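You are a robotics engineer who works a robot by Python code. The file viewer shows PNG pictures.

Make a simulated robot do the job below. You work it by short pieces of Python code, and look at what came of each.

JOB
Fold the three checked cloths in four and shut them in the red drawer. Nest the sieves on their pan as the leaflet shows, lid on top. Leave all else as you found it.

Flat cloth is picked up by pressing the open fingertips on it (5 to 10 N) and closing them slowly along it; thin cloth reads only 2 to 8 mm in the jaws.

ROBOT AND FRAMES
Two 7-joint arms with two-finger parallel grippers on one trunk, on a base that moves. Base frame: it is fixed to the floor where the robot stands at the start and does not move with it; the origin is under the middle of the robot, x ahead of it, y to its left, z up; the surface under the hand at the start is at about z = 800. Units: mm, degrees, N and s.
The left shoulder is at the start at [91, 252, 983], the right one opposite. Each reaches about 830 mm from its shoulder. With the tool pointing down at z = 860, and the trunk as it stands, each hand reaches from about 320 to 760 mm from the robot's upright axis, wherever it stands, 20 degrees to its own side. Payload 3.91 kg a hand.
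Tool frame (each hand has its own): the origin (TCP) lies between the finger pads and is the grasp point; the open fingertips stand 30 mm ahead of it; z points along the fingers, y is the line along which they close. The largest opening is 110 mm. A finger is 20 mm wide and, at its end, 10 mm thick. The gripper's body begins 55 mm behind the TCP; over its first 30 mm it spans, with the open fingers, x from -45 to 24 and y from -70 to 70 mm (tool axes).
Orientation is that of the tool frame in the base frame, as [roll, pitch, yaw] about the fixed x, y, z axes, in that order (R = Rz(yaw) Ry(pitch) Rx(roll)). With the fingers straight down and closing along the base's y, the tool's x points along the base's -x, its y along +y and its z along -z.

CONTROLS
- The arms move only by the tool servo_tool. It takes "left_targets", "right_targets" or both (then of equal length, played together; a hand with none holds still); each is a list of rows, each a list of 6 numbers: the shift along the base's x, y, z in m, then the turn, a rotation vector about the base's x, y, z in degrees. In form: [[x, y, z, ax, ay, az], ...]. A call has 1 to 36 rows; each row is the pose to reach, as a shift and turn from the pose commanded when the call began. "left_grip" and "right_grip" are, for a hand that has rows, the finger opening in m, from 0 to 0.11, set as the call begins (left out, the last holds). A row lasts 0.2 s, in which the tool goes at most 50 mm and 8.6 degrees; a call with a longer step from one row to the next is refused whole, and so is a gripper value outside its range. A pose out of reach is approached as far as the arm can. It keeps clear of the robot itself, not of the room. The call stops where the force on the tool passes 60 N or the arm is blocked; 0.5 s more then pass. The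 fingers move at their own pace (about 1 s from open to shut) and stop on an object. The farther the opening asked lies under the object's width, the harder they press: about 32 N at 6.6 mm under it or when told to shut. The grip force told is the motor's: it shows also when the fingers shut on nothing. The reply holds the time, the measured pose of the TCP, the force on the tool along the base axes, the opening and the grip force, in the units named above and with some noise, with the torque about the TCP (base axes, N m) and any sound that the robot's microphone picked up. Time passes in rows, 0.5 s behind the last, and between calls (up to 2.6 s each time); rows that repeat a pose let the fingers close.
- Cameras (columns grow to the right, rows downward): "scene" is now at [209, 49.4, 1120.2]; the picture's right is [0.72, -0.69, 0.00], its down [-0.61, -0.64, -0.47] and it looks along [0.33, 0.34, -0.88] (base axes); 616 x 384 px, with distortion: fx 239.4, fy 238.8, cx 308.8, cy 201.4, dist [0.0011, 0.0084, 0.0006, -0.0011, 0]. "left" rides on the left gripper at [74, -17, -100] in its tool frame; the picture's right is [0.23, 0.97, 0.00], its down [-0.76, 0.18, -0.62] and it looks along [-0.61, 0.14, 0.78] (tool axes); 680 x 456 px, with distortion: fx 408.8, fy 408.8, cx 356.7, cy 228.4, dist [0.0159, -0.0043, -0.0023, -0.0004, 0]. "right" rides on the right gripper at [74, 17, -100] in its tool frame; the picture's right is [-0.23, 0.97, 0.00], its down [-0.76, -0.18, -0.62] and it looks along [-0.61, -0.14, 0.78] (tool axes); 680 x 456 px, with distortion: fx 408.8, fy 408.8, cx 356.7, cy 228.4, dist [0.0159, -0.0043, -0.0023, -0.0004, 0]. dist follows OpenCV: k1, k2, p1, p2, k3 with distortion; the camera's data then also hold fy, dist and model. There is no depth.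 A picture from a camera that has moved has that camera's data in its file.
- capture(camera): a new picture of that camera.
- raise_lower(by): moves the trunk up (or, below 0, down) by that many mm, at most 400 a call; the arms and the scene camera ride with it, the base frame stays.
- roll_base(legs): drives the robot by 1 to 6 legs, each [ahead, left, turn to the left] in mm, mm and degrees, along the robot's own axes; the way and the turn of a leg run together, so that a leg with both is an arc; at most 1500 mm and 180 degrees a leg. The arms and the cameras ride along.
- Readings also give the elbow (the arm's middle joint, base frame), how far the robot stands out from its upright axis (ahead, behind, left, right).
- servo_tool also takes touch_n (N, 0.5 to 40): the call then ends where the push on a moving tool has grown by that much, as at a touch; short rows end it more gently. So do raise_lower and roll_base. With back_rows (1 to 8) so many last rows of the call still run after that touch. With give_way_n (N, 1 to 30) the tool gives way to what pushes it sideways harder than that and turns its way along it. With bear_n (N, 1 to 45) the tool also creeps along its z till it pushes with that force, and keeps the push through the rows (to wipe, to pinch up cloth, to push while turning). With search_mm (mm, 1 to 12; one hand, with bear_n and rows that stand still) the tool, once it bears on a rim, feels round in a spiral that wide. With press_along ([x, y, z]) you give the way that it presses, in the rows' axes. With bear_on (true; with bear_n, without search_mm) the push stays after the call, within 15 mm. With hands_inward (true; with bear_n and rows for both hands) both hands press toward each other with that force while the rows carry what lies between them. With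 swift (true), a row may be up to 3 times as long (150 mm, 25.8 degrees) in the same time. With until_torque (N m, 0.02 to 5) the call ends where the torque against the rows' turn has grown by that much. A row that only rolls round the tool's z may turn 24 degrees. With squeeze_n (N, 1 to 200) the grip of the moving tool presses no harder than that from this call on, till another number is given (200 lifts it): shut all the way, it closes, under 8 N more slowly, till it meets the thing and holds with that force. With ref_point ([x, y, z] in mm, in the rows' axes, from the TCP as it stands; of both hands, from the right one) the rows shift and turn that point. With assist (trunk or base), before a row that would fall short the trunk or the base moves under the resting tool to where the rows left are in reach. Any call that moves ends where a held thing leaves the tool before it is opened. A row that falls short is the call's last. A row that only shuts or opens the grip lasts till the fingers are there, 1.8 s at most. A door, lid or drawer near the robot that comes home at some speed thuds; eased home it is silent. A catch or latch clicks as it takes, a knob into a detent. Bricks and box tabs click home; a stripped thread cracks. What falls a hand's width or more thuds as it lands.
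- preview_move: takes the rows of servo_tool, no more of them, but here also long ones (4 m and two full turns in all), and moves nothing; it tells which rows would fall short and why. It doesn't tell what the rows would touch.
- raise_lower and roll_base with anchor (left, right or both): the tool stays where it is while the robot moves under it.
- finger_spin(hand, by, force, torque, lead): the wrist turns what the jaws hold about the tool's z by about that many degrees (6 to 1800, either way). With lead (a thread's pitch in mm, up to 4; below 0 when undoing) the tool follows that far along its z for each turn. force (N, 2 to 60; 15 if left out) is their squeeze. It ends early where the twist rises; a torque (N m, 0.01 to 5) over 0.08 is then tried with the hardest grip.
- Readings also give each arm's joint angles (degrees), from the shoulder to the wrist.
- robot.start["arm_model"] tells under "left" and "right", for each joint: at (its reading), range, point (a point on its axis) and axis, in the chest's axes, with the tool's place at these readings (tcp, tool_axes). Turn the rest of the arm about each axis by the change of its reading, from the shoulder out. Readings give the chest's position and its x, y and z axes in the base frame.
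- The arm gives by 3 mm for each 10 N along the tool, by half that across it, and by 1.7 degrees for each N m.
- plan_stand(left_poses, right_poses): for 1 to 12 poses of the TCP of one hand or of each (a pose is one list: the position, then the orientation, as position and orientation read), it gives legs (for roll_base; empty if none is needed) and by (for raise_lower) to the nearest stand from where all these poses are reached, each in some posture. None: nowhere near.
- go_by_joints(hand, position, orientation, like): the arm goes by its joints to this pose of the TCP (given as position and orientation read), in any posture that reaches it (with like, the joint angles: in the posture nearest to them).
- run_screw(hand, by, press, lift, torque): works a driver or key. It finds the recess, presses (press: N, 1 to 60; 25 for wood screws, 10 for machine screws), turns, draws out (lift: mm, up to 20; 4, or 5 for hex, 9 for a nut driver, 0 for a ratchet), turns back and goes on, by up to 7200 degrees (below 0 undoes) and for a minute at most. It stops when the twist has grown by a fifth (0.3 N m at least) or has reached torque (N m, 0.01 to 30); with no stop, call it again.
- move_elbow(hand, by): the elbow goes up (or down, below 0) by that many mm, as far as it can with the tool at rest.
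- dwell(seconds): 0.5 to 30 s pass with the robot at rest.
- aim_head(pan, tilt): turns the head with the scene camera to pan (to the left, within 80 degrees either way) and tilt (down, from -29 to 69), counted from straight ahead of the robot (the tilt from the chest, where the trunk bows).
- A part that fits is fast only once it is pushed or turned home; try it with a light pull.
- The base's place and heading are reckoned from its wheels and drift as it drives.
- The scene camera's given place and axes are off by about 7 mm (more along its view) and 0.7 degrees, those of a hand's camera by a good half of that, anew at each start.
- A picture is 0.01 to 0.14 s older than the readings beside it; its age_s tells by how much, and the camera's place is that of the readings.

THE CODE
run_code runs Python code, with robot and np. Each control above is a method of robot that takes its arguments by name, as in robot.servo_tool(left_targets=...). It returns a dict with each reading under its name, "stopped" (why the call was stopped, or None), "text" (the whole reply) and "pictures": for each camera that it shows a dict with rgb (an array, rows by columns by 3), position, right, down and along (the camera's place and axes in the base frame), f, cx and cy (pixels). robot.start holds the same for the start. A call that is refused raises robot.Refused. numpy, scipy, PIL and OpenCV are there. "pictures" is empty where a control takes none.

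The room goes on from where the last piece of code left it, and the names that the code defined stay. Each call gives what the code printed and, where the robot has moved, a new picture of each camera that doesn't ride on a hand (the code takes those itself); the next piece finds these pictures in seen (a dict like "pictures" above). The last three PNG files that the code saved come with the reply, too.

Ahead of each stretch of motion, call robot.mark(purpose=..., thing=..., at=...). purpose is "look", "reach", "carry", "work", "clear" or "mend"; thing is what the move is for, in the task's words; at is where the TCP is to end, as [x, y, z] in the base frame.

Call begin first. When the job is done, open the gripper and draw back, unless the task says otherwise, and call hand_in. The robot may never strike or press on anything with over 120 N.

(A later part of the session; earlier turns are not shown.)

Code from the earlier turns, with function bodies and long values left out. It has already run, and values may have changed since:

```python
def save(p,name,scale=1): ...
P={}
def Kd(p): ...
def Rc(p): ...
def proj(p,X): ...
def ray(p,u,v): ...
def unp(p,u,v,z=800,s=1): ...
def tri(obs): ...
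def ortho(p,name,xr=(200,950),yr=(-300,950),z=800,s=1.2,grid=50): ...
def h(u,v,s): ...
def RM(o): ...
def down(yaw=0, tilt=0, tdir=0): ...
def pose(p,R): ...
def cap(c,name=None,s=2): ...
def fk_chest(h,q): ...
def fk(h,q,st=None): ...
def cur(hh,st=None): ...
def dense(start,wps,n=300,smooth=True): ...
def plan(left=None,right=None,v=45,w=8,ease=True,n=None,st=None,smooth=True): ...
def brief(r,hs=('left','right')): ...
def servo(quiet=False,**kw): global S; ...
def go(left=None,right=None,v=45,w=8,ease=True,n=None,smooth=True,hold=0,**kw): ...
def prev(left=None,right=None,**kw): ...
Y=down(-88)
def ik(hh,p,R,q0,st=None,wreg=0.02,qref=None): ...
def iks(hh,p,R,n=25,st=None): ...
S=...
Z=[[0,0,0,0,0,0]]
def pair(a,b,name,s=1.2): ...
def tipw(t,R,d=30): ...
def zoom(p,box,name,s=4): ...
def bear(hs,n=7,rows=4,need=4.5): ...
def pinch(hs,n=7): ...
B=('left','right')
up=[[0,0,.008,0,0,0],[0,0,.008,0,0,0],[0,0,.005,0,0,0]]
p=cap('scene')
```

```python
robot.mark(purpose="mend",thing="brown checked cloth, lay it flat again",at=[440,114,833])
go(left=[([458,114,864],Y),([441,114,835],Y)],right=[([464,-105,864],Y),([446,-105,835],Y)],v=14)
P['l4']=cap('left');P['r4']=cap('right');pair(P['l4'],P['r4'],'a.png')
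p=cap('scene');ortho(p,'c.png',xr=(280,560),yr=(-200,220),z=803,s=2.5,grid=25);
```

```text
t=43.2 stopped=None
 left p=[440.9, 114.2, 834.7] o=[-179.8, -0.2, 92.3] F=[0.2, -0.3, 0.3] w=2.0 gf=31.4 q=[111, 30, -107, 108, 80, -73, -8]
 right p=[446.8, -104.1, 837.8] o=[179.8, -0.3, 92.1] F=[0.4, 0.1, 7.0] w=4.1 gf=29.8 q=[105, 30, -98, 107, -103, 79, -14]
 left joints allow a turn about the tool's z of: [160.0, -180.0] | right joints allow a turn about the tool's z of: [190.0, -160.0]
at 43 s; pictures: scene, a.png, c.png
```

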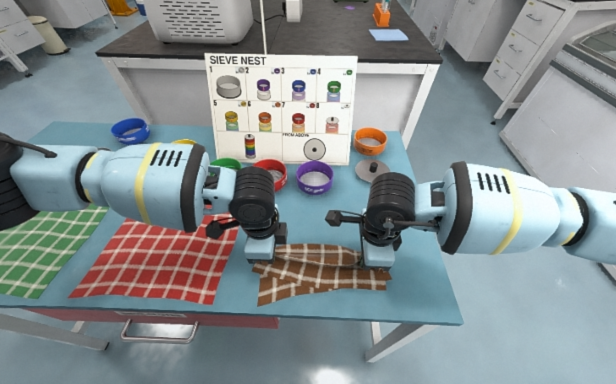

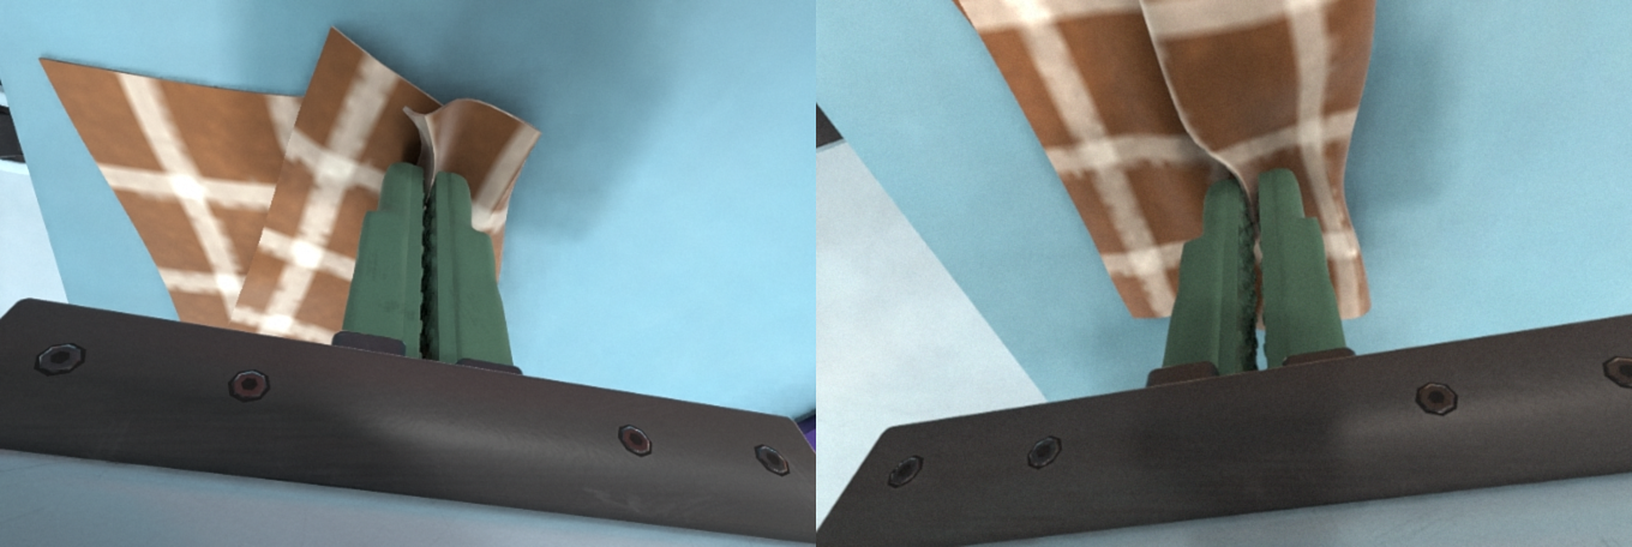

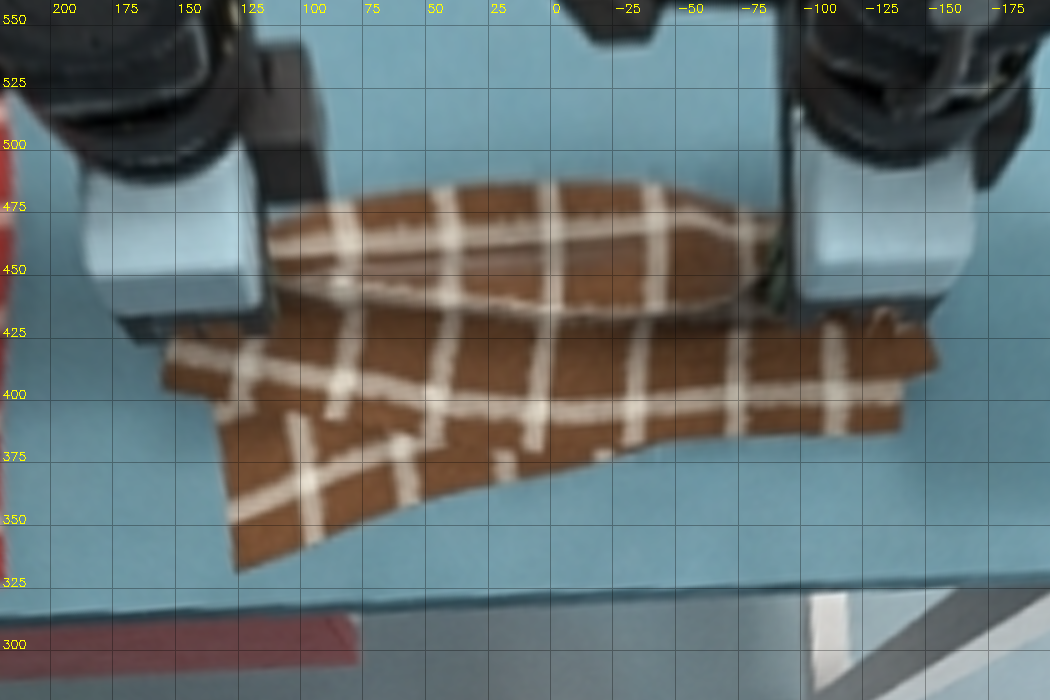

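```python
robot.mark(purpose="mend",thing="brown checked cloth, draw out the slack",at=[492,114,840])
go(left=[([452,114,842],Y),([492,114,838],Y)],right=[([457,-105,845],Y),([497,-105,840],Y)],v=14)
P['l4']=cap('left');P['r4']=cap('right');pair(P['l4'],P['r4'],'a.png')
p=cap('scene');ortho(p,'c.png',xr=(280,560),yr=(-200,220),z=803,s=2.5,grid=25);
```

```text
t=44.9 stopped=None
 left p=[491.8, 113.9, 838.3] o=[179.7, 0.2, 91.9] F=[-0.1, 0.0, 0.7] w=2.2 gf=32.0 q=[112, 28, -106, 98, 84, -72, -17]
 right p=[496.3, -106.0, 836.8] o=[180.0, 0.0, 92.1] F=[-0.3, 0.3, 0.0] w=3.7 gf=28.8 q=[106, 27, -98, 95, -100, 78, -22]
 left joints allow a turn about the tool's z of: [150.0, -190.0] | right joints allow a turn about the tool's z of: [200.0, -150.0]
at 45 s; pictures: scene, a.png, c.png
```

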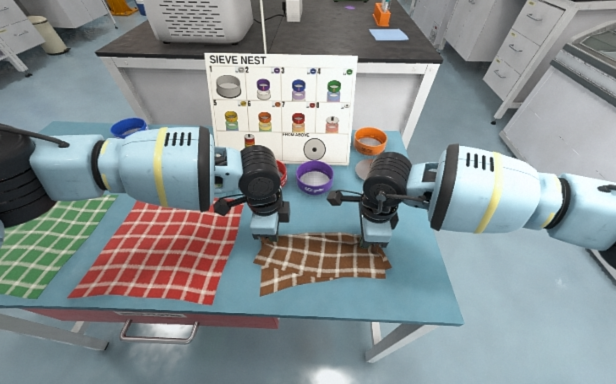

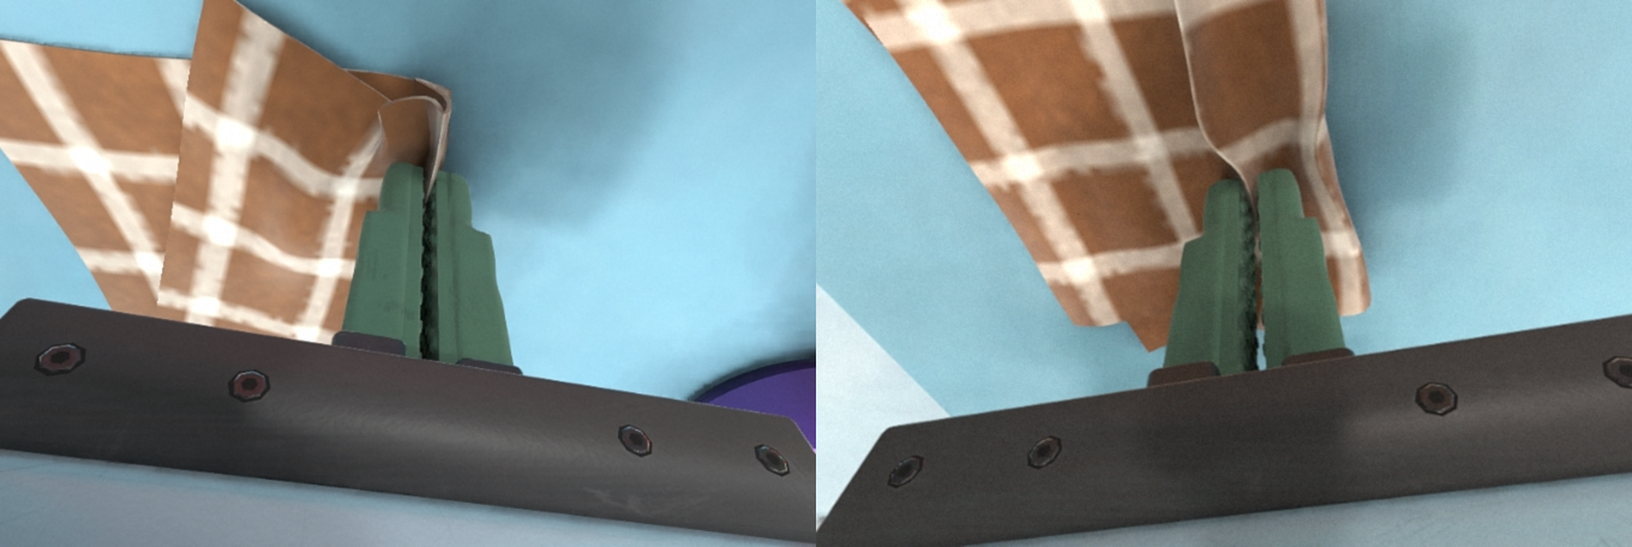

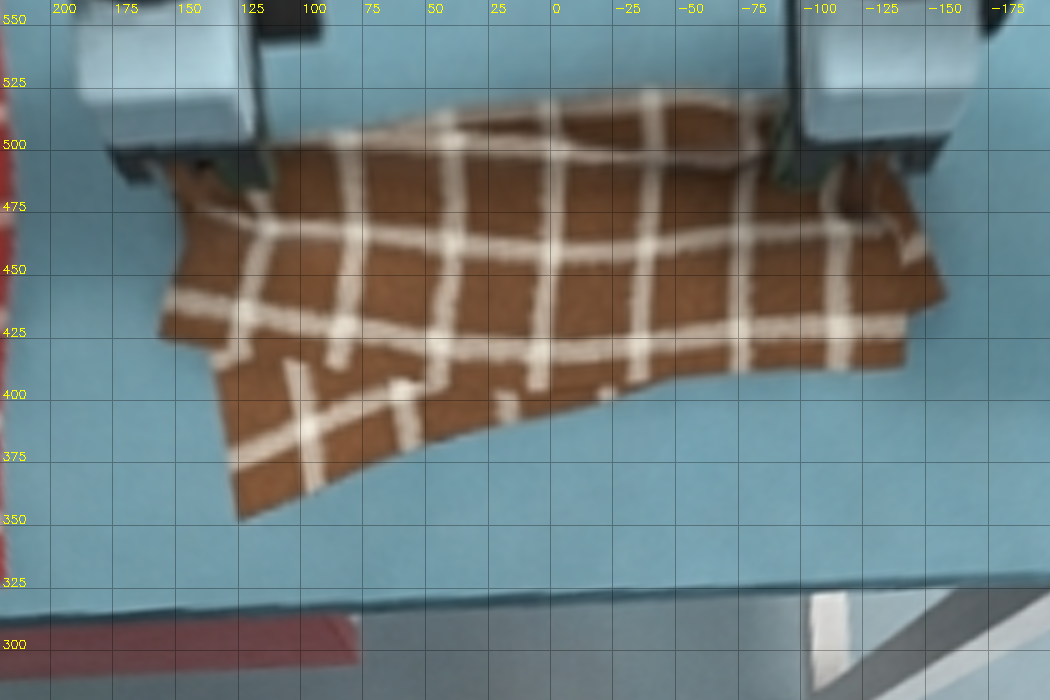

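```python
robot.mark(purpose="mend",thing="brown checked cloth, bring the edges together",at=[437,112,835])
go(left=[([470,113,837],Y),([437,110,835],Y)],right=[([474,-106,835],Y),([442,-109,834],Y)],v=10)
P['l4']=cap('left');P['r4']=cap('right');pair(P['l4'],P['r4'],'a.png')
p=cap('scene');ortho(p,'c.png',xr=(280,560),yr=(-200,220),z=803,s=2.5,grid=25);
```

```text
t=46.5 stopped=None
 left p=[437.4, 110.1, 835.2] o=[-179.8, -0.2, 92.0] F=[0.5, 0.1, 2.0] w=2.2 gf=31.7 q=[112, 30, -108, 109, 81, -73, -7]
 right p=[441.4, -108.5, 834.3] o=[180.0, -0.1, 92.1] F=[0.1, 0.1, 0.4] w=3.7 gf=29.2 q=[105, 31, -99, 108, -103, 79, -13]
 left joints allow a turn about the tool's z of: [160.0, -180.0] | right joints allow a turn about the tool's z of: [190.0, -160.0]
at 47 s; pictures: scene, a.png, c.png
```

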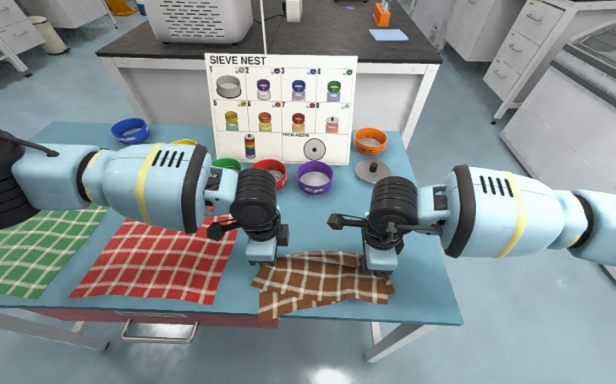

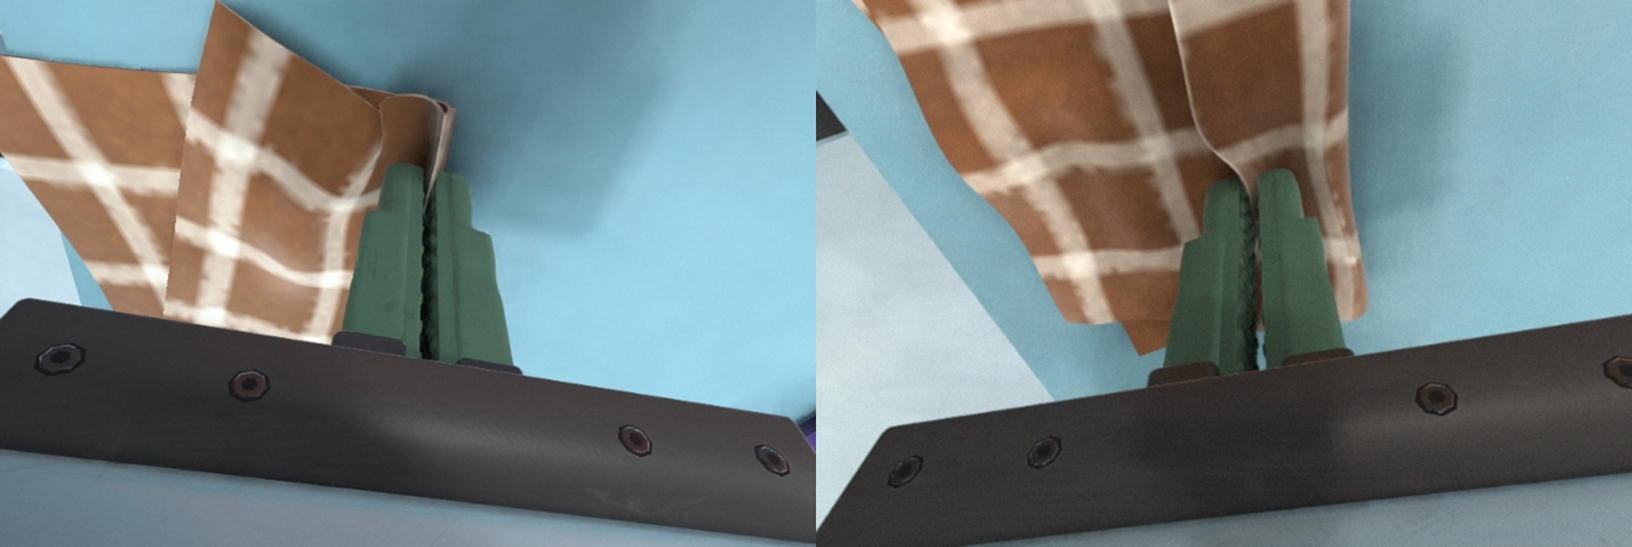

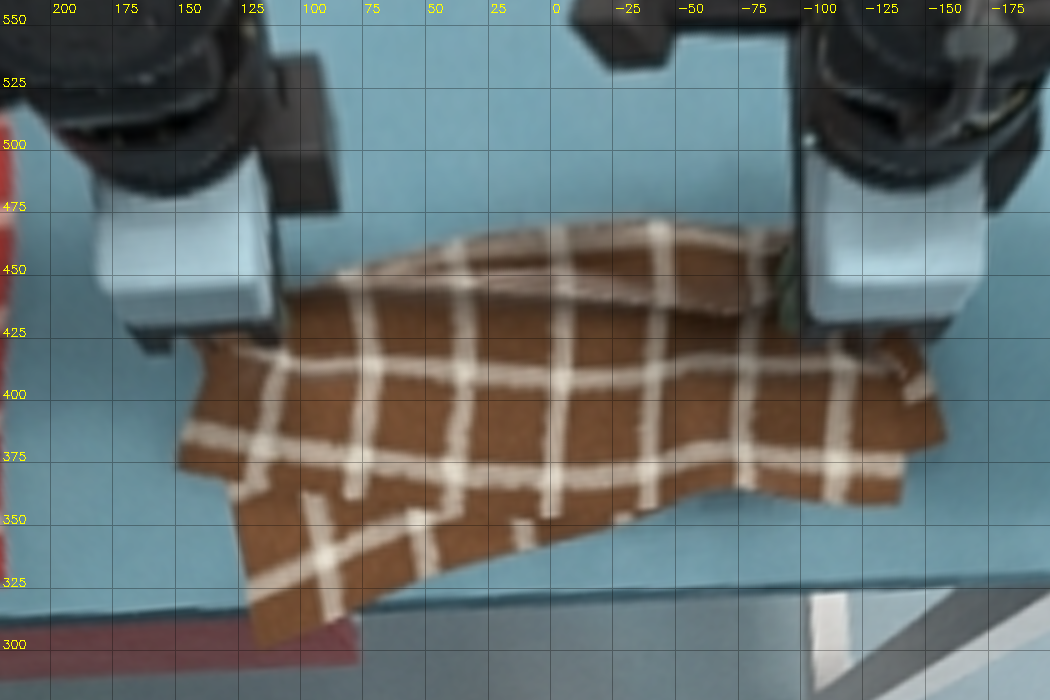

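```python
robot.mark(purpose="mend",thing="brown checked cloth, spread the ridges",at=[490,112,834])
go(left=[([490,112,834],Y)],right=[([466,-107,833],Y)],v=20,quiet=True)
servo(left_targets=Z*3,right_targets=Z*3,bear_n=3,quiet=True)
servo(left_targets=Z*3,right_targets=Z*3,bear_n=3,left_grip=.055,right_grip=.06)
P['l4']=cap('left');P['r4']=cap('right');pair(P['l4'],P['r4'],'a.png')
p=cap('scene');ortho(p,'c.png',xr=(280,560),yr=(-200,220),z=803,s=2.5,grid=25);
```

```text
t=50.1 stopped=None
 left p=[490.0, 112.3, 832.0] o=[180.0, 0.3, 91.9] F=[0.3, 0.1, 2.2] w=55.3 gf=0.0 q=[111, 28, -106, 97, 83, -72, -17]
 right p=[466.0, -107.2, 831.1] o=[-180.0, 0.3, 91.6] F=[-0.1, 0.2, 2.0] w=59.5 gf=0.0 q=[105, 29, -99, 102, -102, 79, -17]
 left joints allow a turn about the tool's z of: [150.0, -190.0] | right joints allow a turn about the tool's z of: [190.0, -150.0]
at 50 s; pictures: scene, a.png, c.png
```

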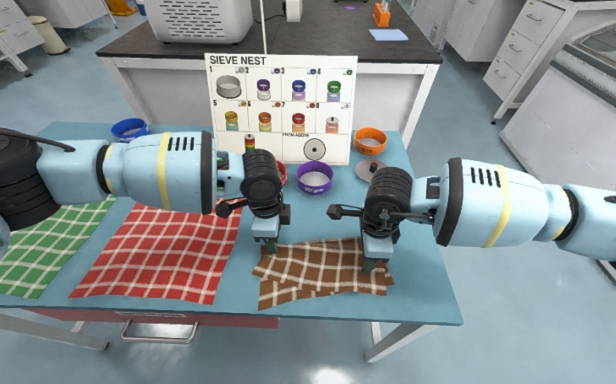

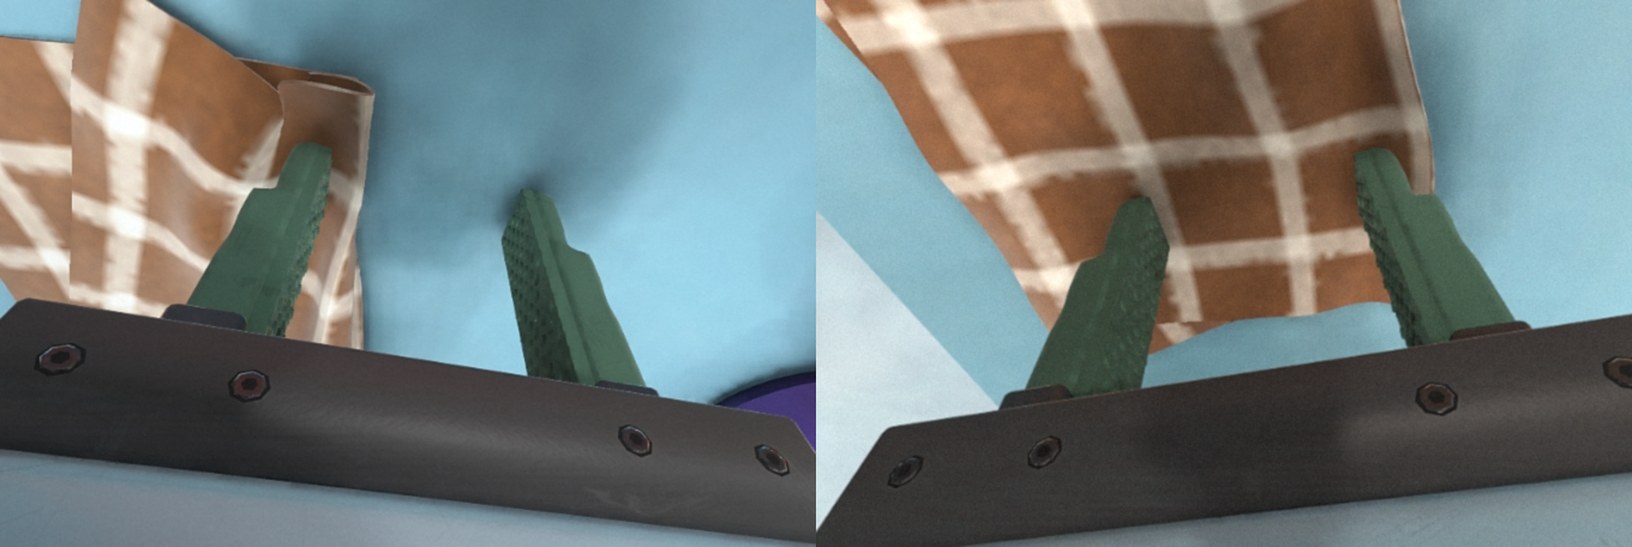

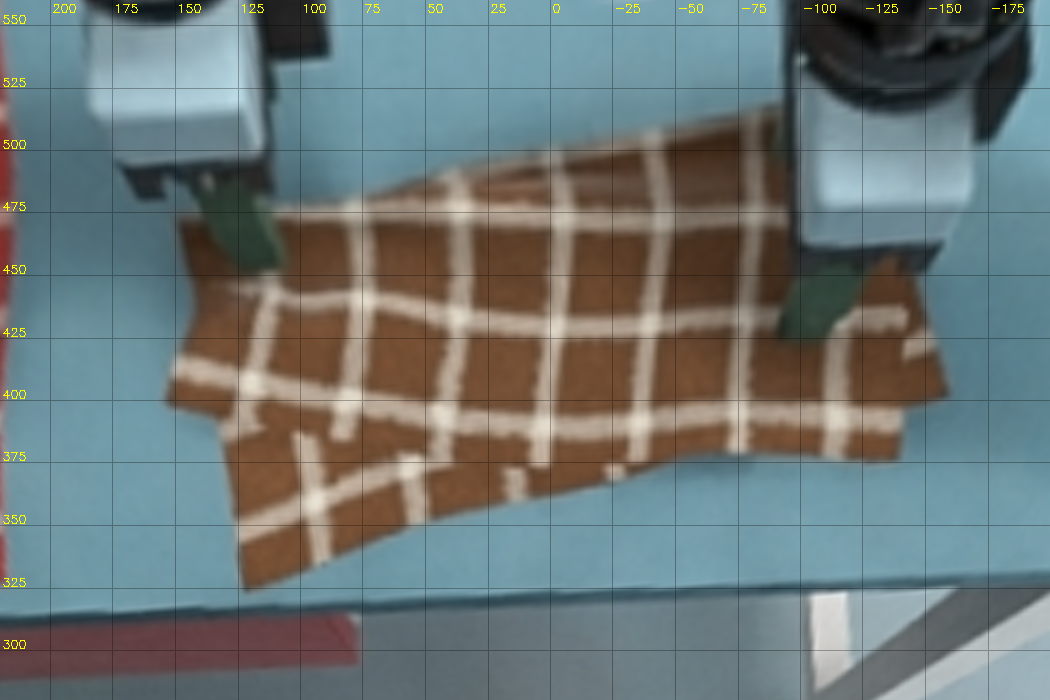

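```python
robot.mark(purpose="mend",thing="brown checked cloth, top left corner",at=[419,135,865])
YD=down(-130)
go(left=[([488,113,865],Y),([419,135,868],YD)],right=[([466,-112,870],Y),([470,-190,930],Y)],left_grip=.05,v=30)
P['l4']=cap('left','a.png',1.5)
ortho(P['l4'],'b.png',xr=(300,520),yr=(0,220),z=803,s=4,grid=25)
p=cap('scene');ortho(p,'c.png',xr=(280,560),yr=(-200,220),z=803,s=2.5,grid=25);
```

```text
t=52.2 stopped=None
 left p=[418.7, 134.5, 867.1] o=[-180.0, -0.4, 50.3] F=[0.0, -0.1, 0.0] w=50.3 gf=0.0 q=[116, 36, -107, 117, 82, -75, -48]
 right p=[470.5, -190.3, 928.6] o=[-179.8, -0.2, 92.1] F=[0.3, 0.2, 0.1] w=59.7 gf=0.0 q=[113, 44, -92, 110, -93, 87, -26]
 left joints allow a turn about the tool's z of: [120.0, -220.0] | right joints allow a turn about the tool's z of: [190.0, -140.0]
at 52 s; pictures: scene, a.png, b.png, c.png
```

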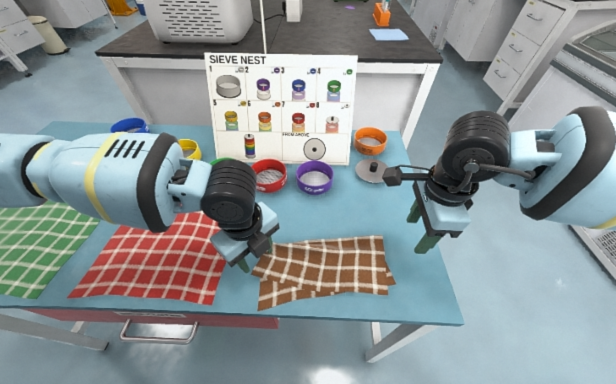

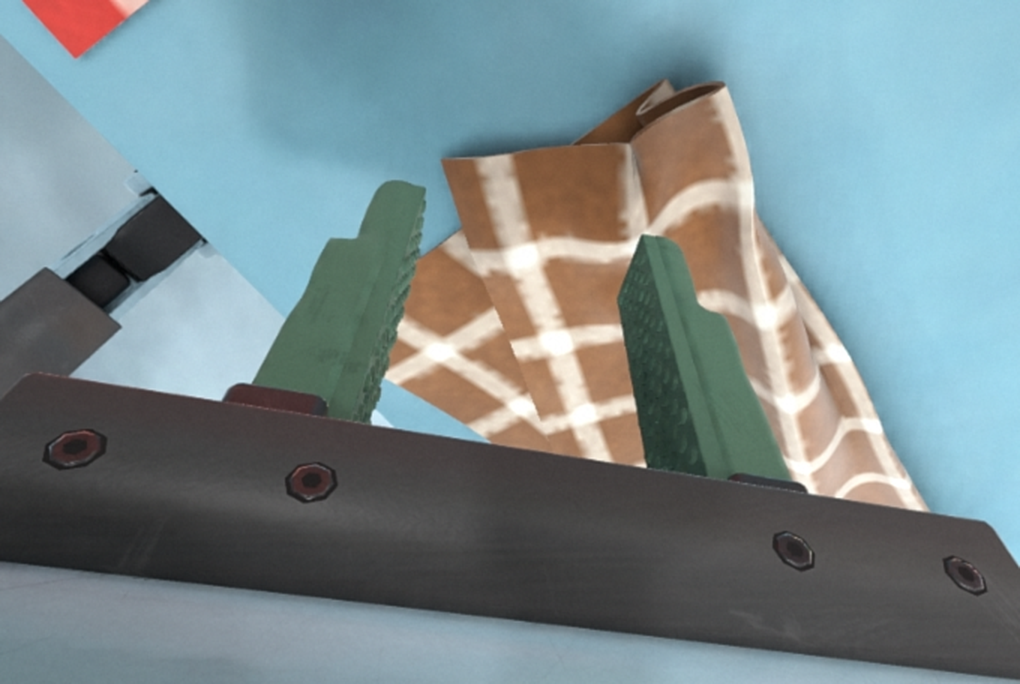

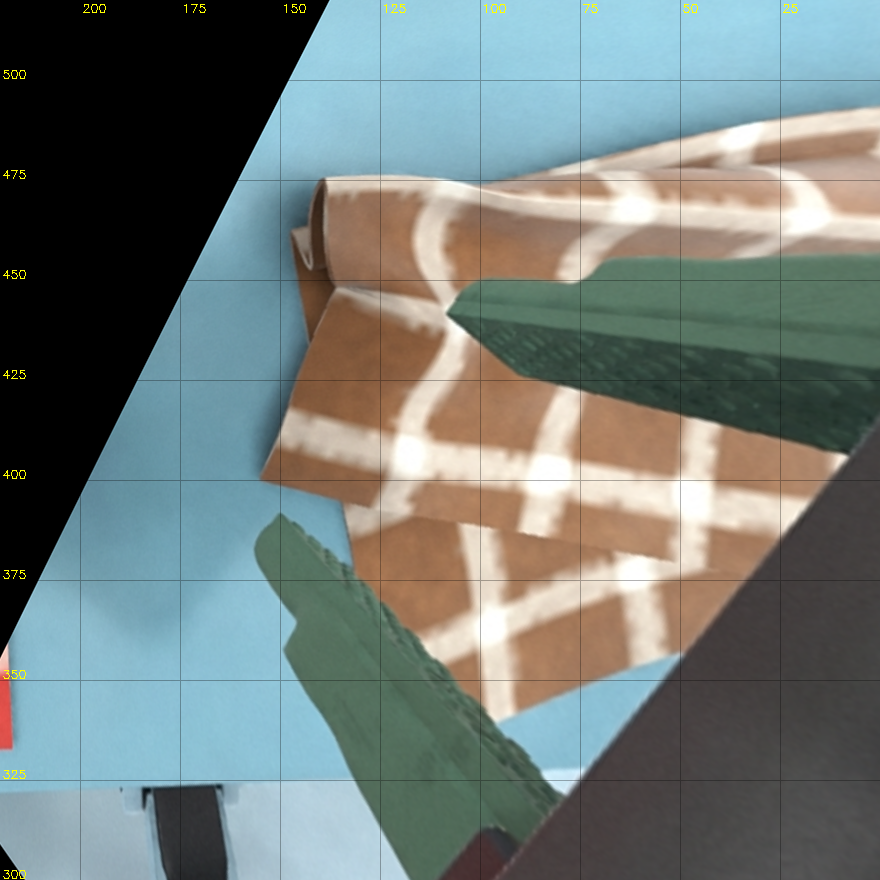

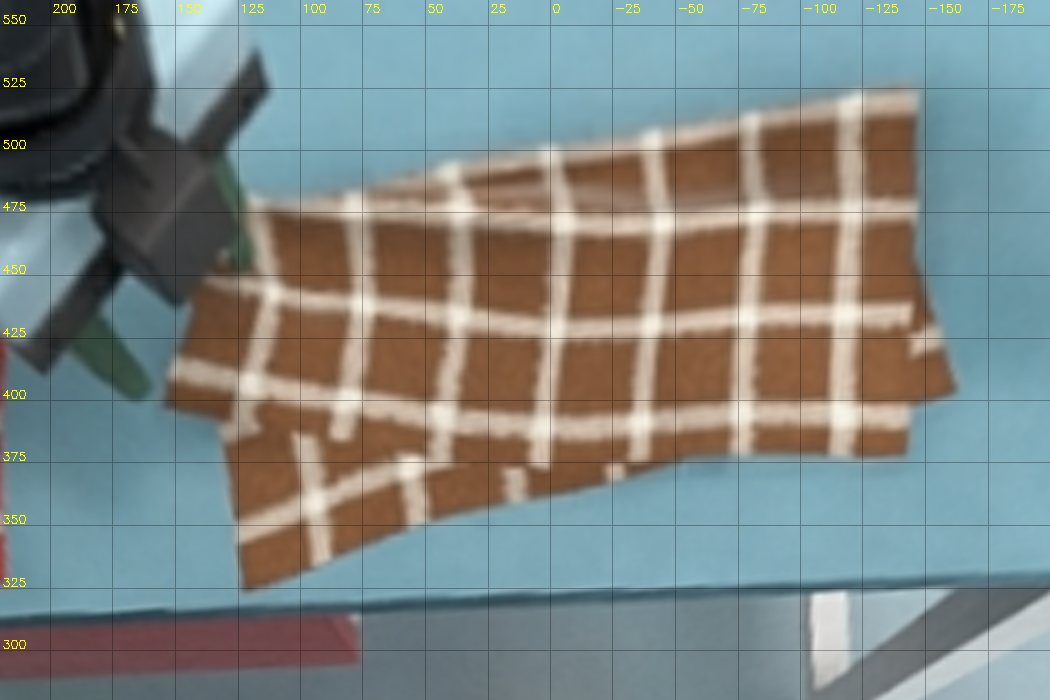

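```python
RD=down(-130,12,-40); M=RD.as_matrix()
tcp=np.array([405,148,808])-30*M[:,2]+31*M[:,1]
robot.mark(purpose="mend",thing="brown checked cloth, top left corner",at=(tcp+[-68,-11,-7]).round().tolist())
go(left=[(tcp,RD)],v=20)
bear(['left'],n=3,rows=4,need=1.8)
P['l4']=cap('left','b.png',1.5)
rows=[[-.068*t,-.011*t,0,0,0,0] for t in (.08,.22,.38,.54,.7,.86,.96,1)]
servo(left_targets=rows,bear_n=3)
P['l4']=cap('left','a.png',1.5)
p=cap('scene');ortho(p,'c.png',xr=(280,560),yr=(-200,220),z=803,s=2.5,grid=25);
```

```text
t=53.3 stopped=None
 left p=[423.1, 133.0, 843.2] o=[167.9, 0.1, 49.8] F=[-0.6, 0.1, 0.2] w=50.3 gf=0.0 q=[111, 41, -108, 122, 67, -66, -44]
 left joints allow a turn about the tool's z of: [140.0, -250.0]
bear [0.5] [840.8]
bear [0.3] [838.2]
bear [0.4] [836.9]
t=57.8 stopped=None
 left p=[357.7, 120.5, 836.2] o=[168.1, 0.0, 49.8] F=[0.8, 0.0, 5.8] w=50.0 gf=0.1 q=[108, 40, -109, 132, 59, -70, -32]
 left joints allow a turn about the tool's z of: [160.0, -240.0]
at 58 s; pictures: scene, b.png, a.png, c.png
```

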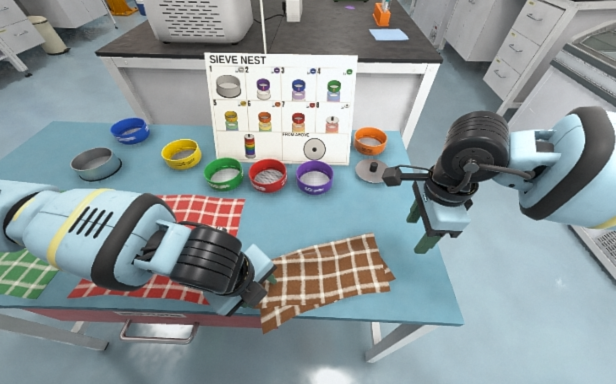

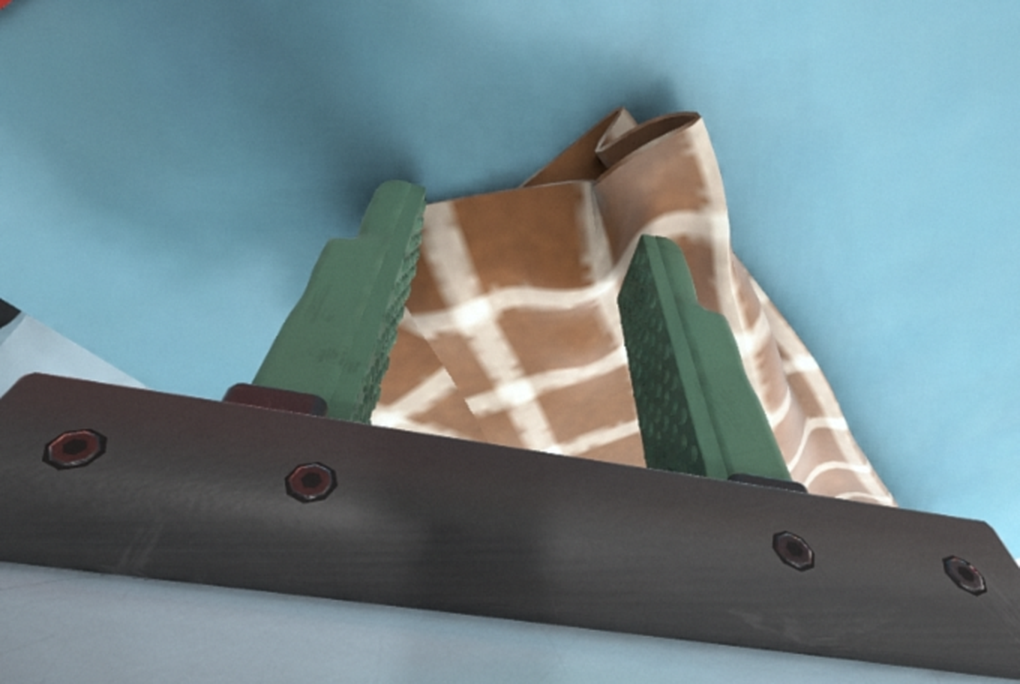

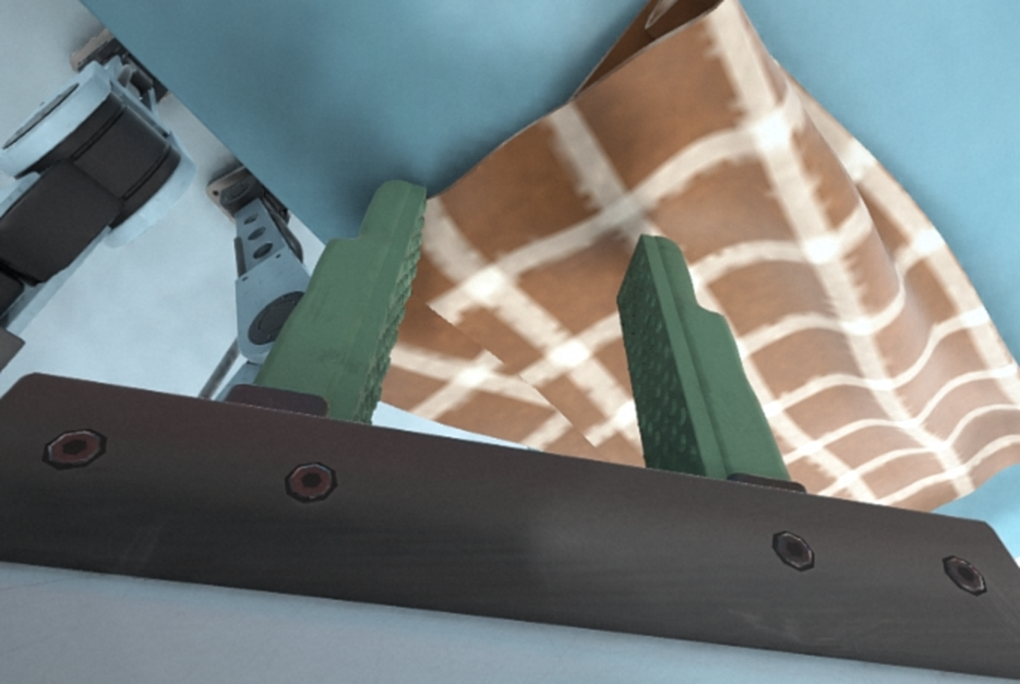

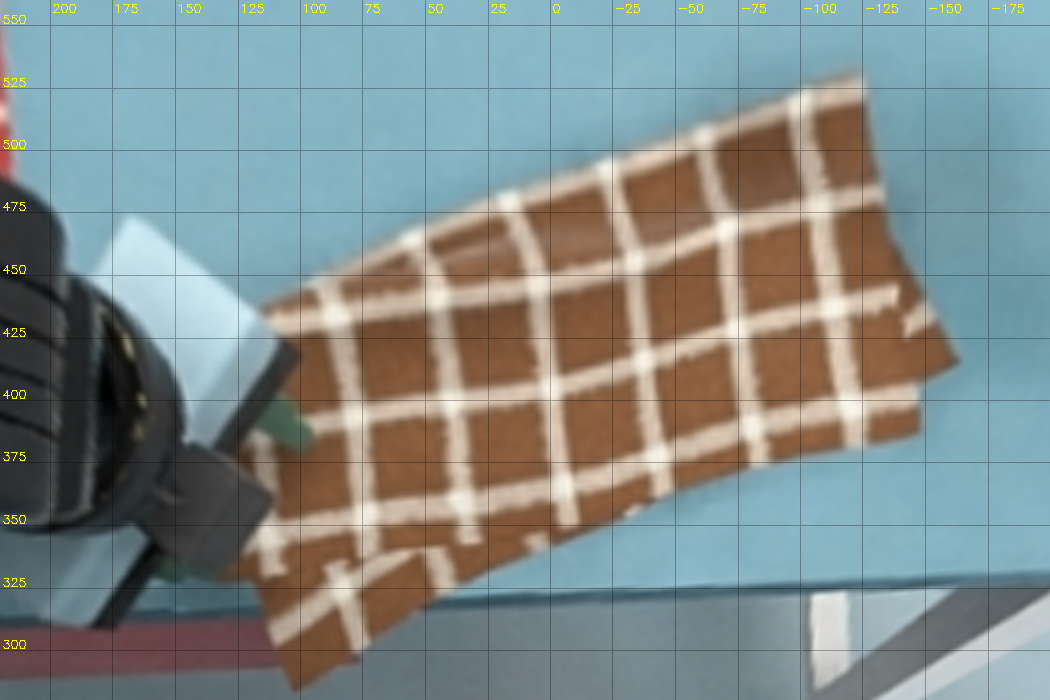

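```python
robot.mark(purpose="mend",thing="brown checked cloth, pull the pleat out",at=[504,-24,832])
RA=down(18)
prev(right=[([486,-40,900],down(5)),([486,-24,838],RA)])
go(right=[([486,-40,900],down(5)),([486,-24,838],RA)],right_grip=.042)
bear(['right'],n=6,rows=4,need=3)
P['r4']=cap('right','b.png',1.5)
p=cap('scene');ortho(p,'c.png',xr=(280,560),yr=(-200,220),z=803,s=2.5,grid=25);brief(S)
```

```text
15 rows: every row is in reach
t=61.3 stopped=None
 right p=[485.9, -24.2, 838.2] o=[179.9, 0.0, -162.0] F=[0.1, 0.4, 0.7] w=41.0 gf=0.0 q=[106, 15, -99, 89, -99, 79, -122]
 right joints allow a turn about the tool's z of: [300.0, -50.0]
bear [1.9] [831.4]
bear [4.9] [830.9]
t=63.0 stopped=None
 left p=[357.5, 120.4, 836.2] o=[168.1, 0.0, 49.8] F=[0.7, 0.0, 5.6] w=50.0 gf=0.0 q=[108, 40, -109, 132, 58, -70, -32]
 right p=[485.5, -24.0, 830.9] o=[180.0, 0.0, -162.0] F=[-0.4, 0.1, 4.9] w=41.0 gf=0.1 q=[105, 15, -99, 89, -100, 78, -122]
 right joints allow a turn about the tool's z of: [310.0, -50.0]
at 63 s; pictures: scene, b.png, c.png
```

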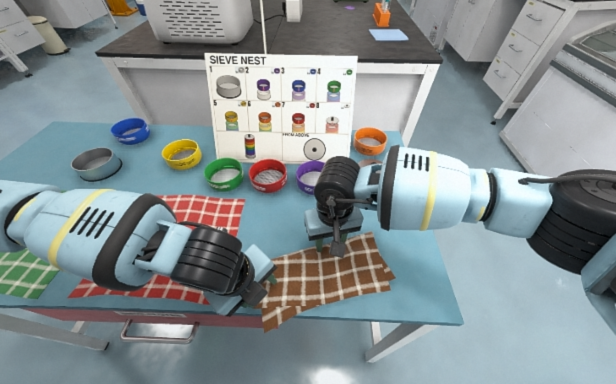

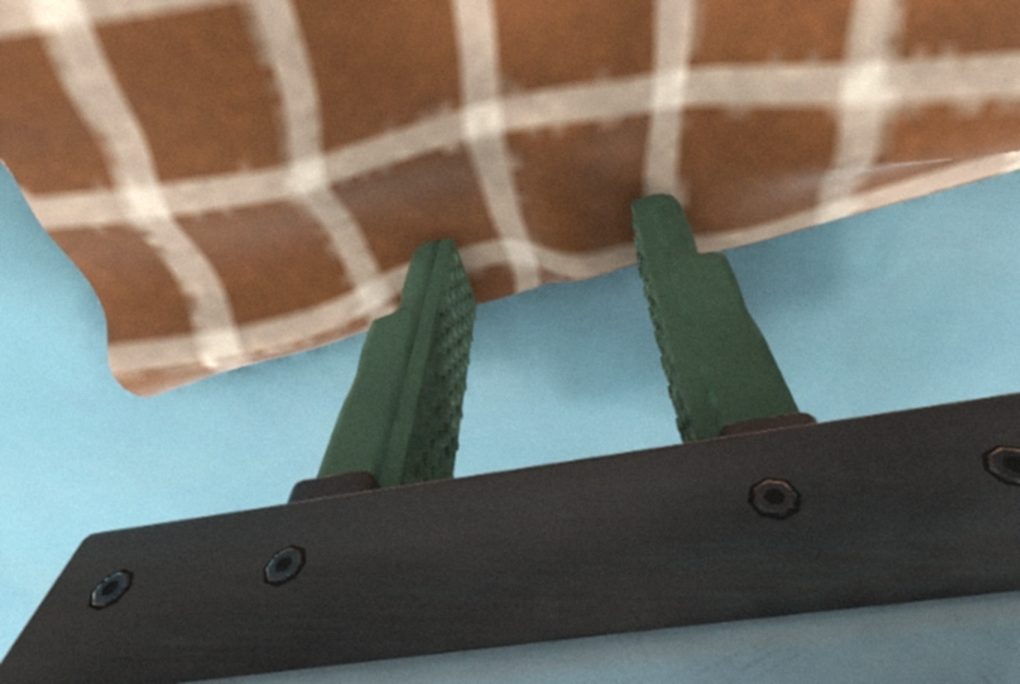

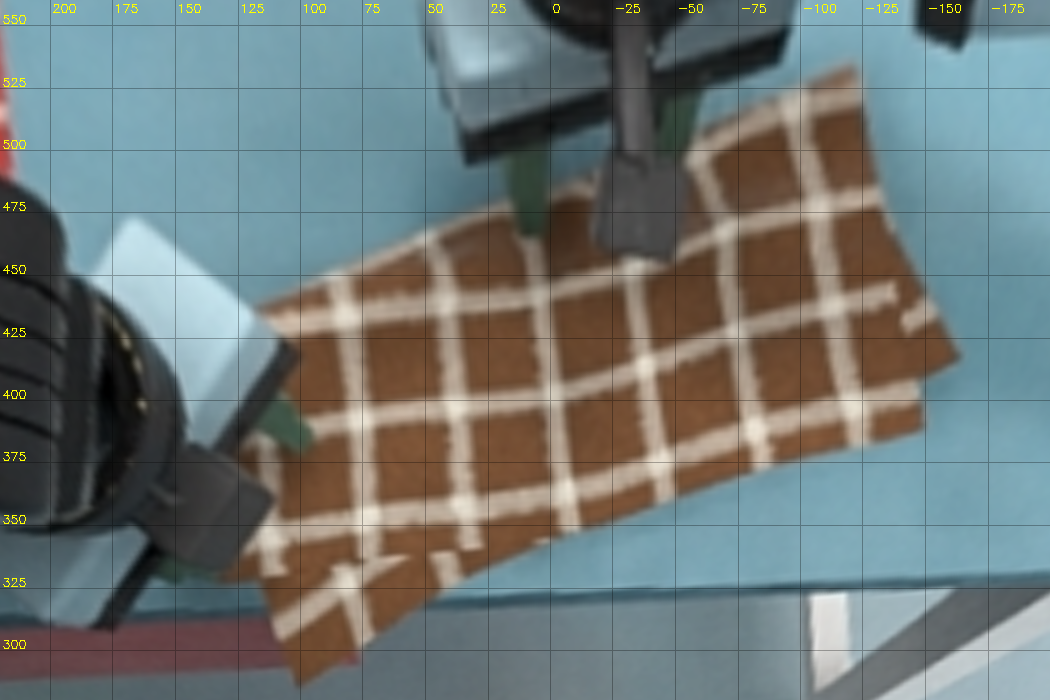

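```python
P['l4']=cap('left')
ortho(P['l4'],'b.png',xr=(280,480),yr=(0,200),z=802,s=4.5,grid=10);
```

```text
at 63 s; pictures: b.png
```

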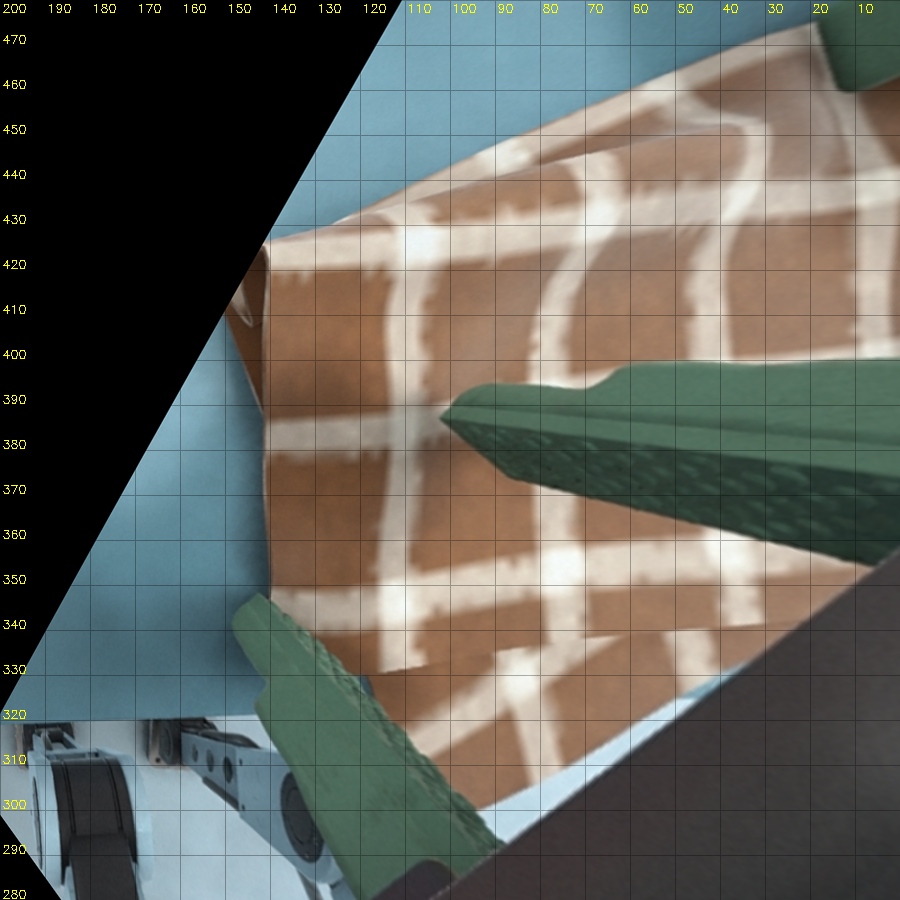

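```python
robot.mark(purpose="mend",thing="brown checked cloth, pinch the top left corner",at=[349,139,831])
Y0=down(-90)
p0,R0=cur('left')
go(left=[(p0+[0,0,12],R0),([350,139,846],Y0),([349.5,139,835],Y0)],left_grip=.027)
ok=bear(['left'],n=7,rows=4)
P['l4']=cap('left','b.png',1.5)
if ok: pinch(['left'])
P['l4']=cap('left','a.png',1.5)
```

```text
t=64.9 stopped=None
 left p=[348.8, 139.1, 832.0] o=[179.8, 0.1, 90.0] F=[0.0, -0.1, -0.1] w=25.8 gf=0.0 q=[104, 39, -104, 128, 70, -79, 2]
 left joints allow a turn about the tool's z of: [180.0, -190.0]
bear [6.8] [830.0]
t=67.2 stopped=None
 left p=[349.9, 138.4, 830.1] o=[179.7, 0.2, 90.1] F=[1.4, -0.6, 6.9] w=1.4 gf=31.7 q=[104, 39, -104, 128, 69, -79, 2]
 left joints allow a turn about the tool's z of: [180.0, -190.0]
at 67 s; pictures: scene, b.png, a.png
```

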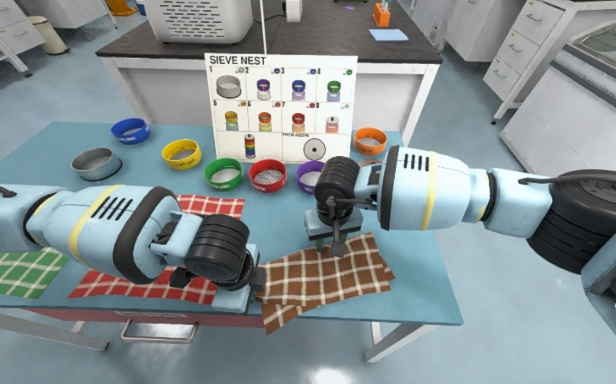

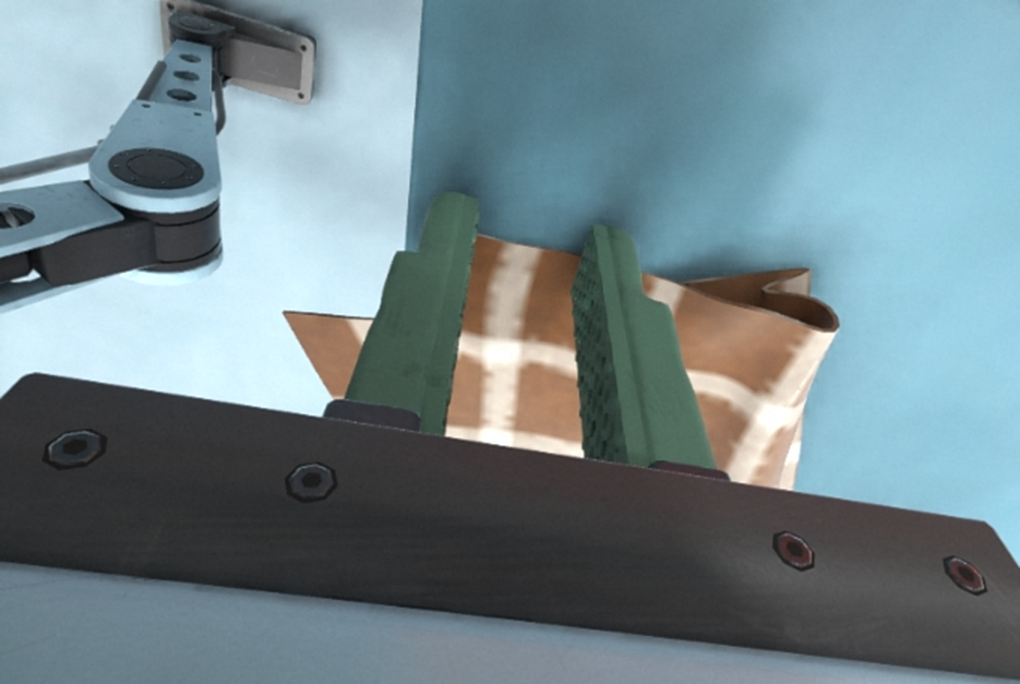

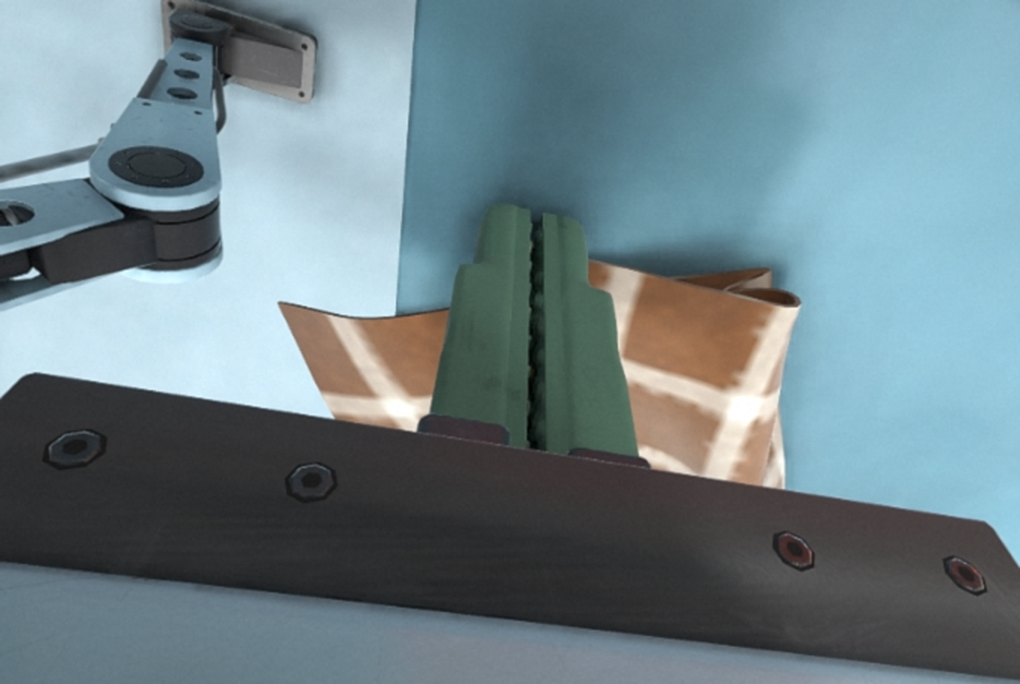

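```python
robot.mark(purpose="mend",thing="brown checked cloth, square the layers",at=[389,136,852])
pr,Rr=cur('right')
go(left=[([356,137,850],Y0),([389,136,852],Y0)],right=[(pr+[3,0,0],down(17)),([515,-25,pr[2]],down(1))],v=8,w=3)
P['l4']=cap('left','a.png',1.5);P['r4']=cap('right','b.png',1.5)
p=cap('scene');ortho(p,'c.png',xr=(280,560),yr=(-200,220),z=803,s=2.5,grid=25);
```

```text
t=69.6 stopped=None
 left p=[387.9, 136.5, 850.1] o=[180.0, 0.0, 90.1] F=[0.1, -0.2, -0.2] w=1.4 gf=31.9 q=[106, 38, -101, 122, 75, -80, -4]
 right p=[515.5, -25.0, 831.0] o=[-179.9, -0.2, -179.0] F=[-0.7, 0.1, 3.6] w=41.0 gf=0.1 q=[105, 13, -97, 81, -99, 79, -111]
 left joints allow a turn about the tool's z of: [170.0, -180.0] | right joints allow a turn about the tool's z of: [290.0, -60.0]
at 70 s; pictures: scene, a.png, b.png, c.png
```

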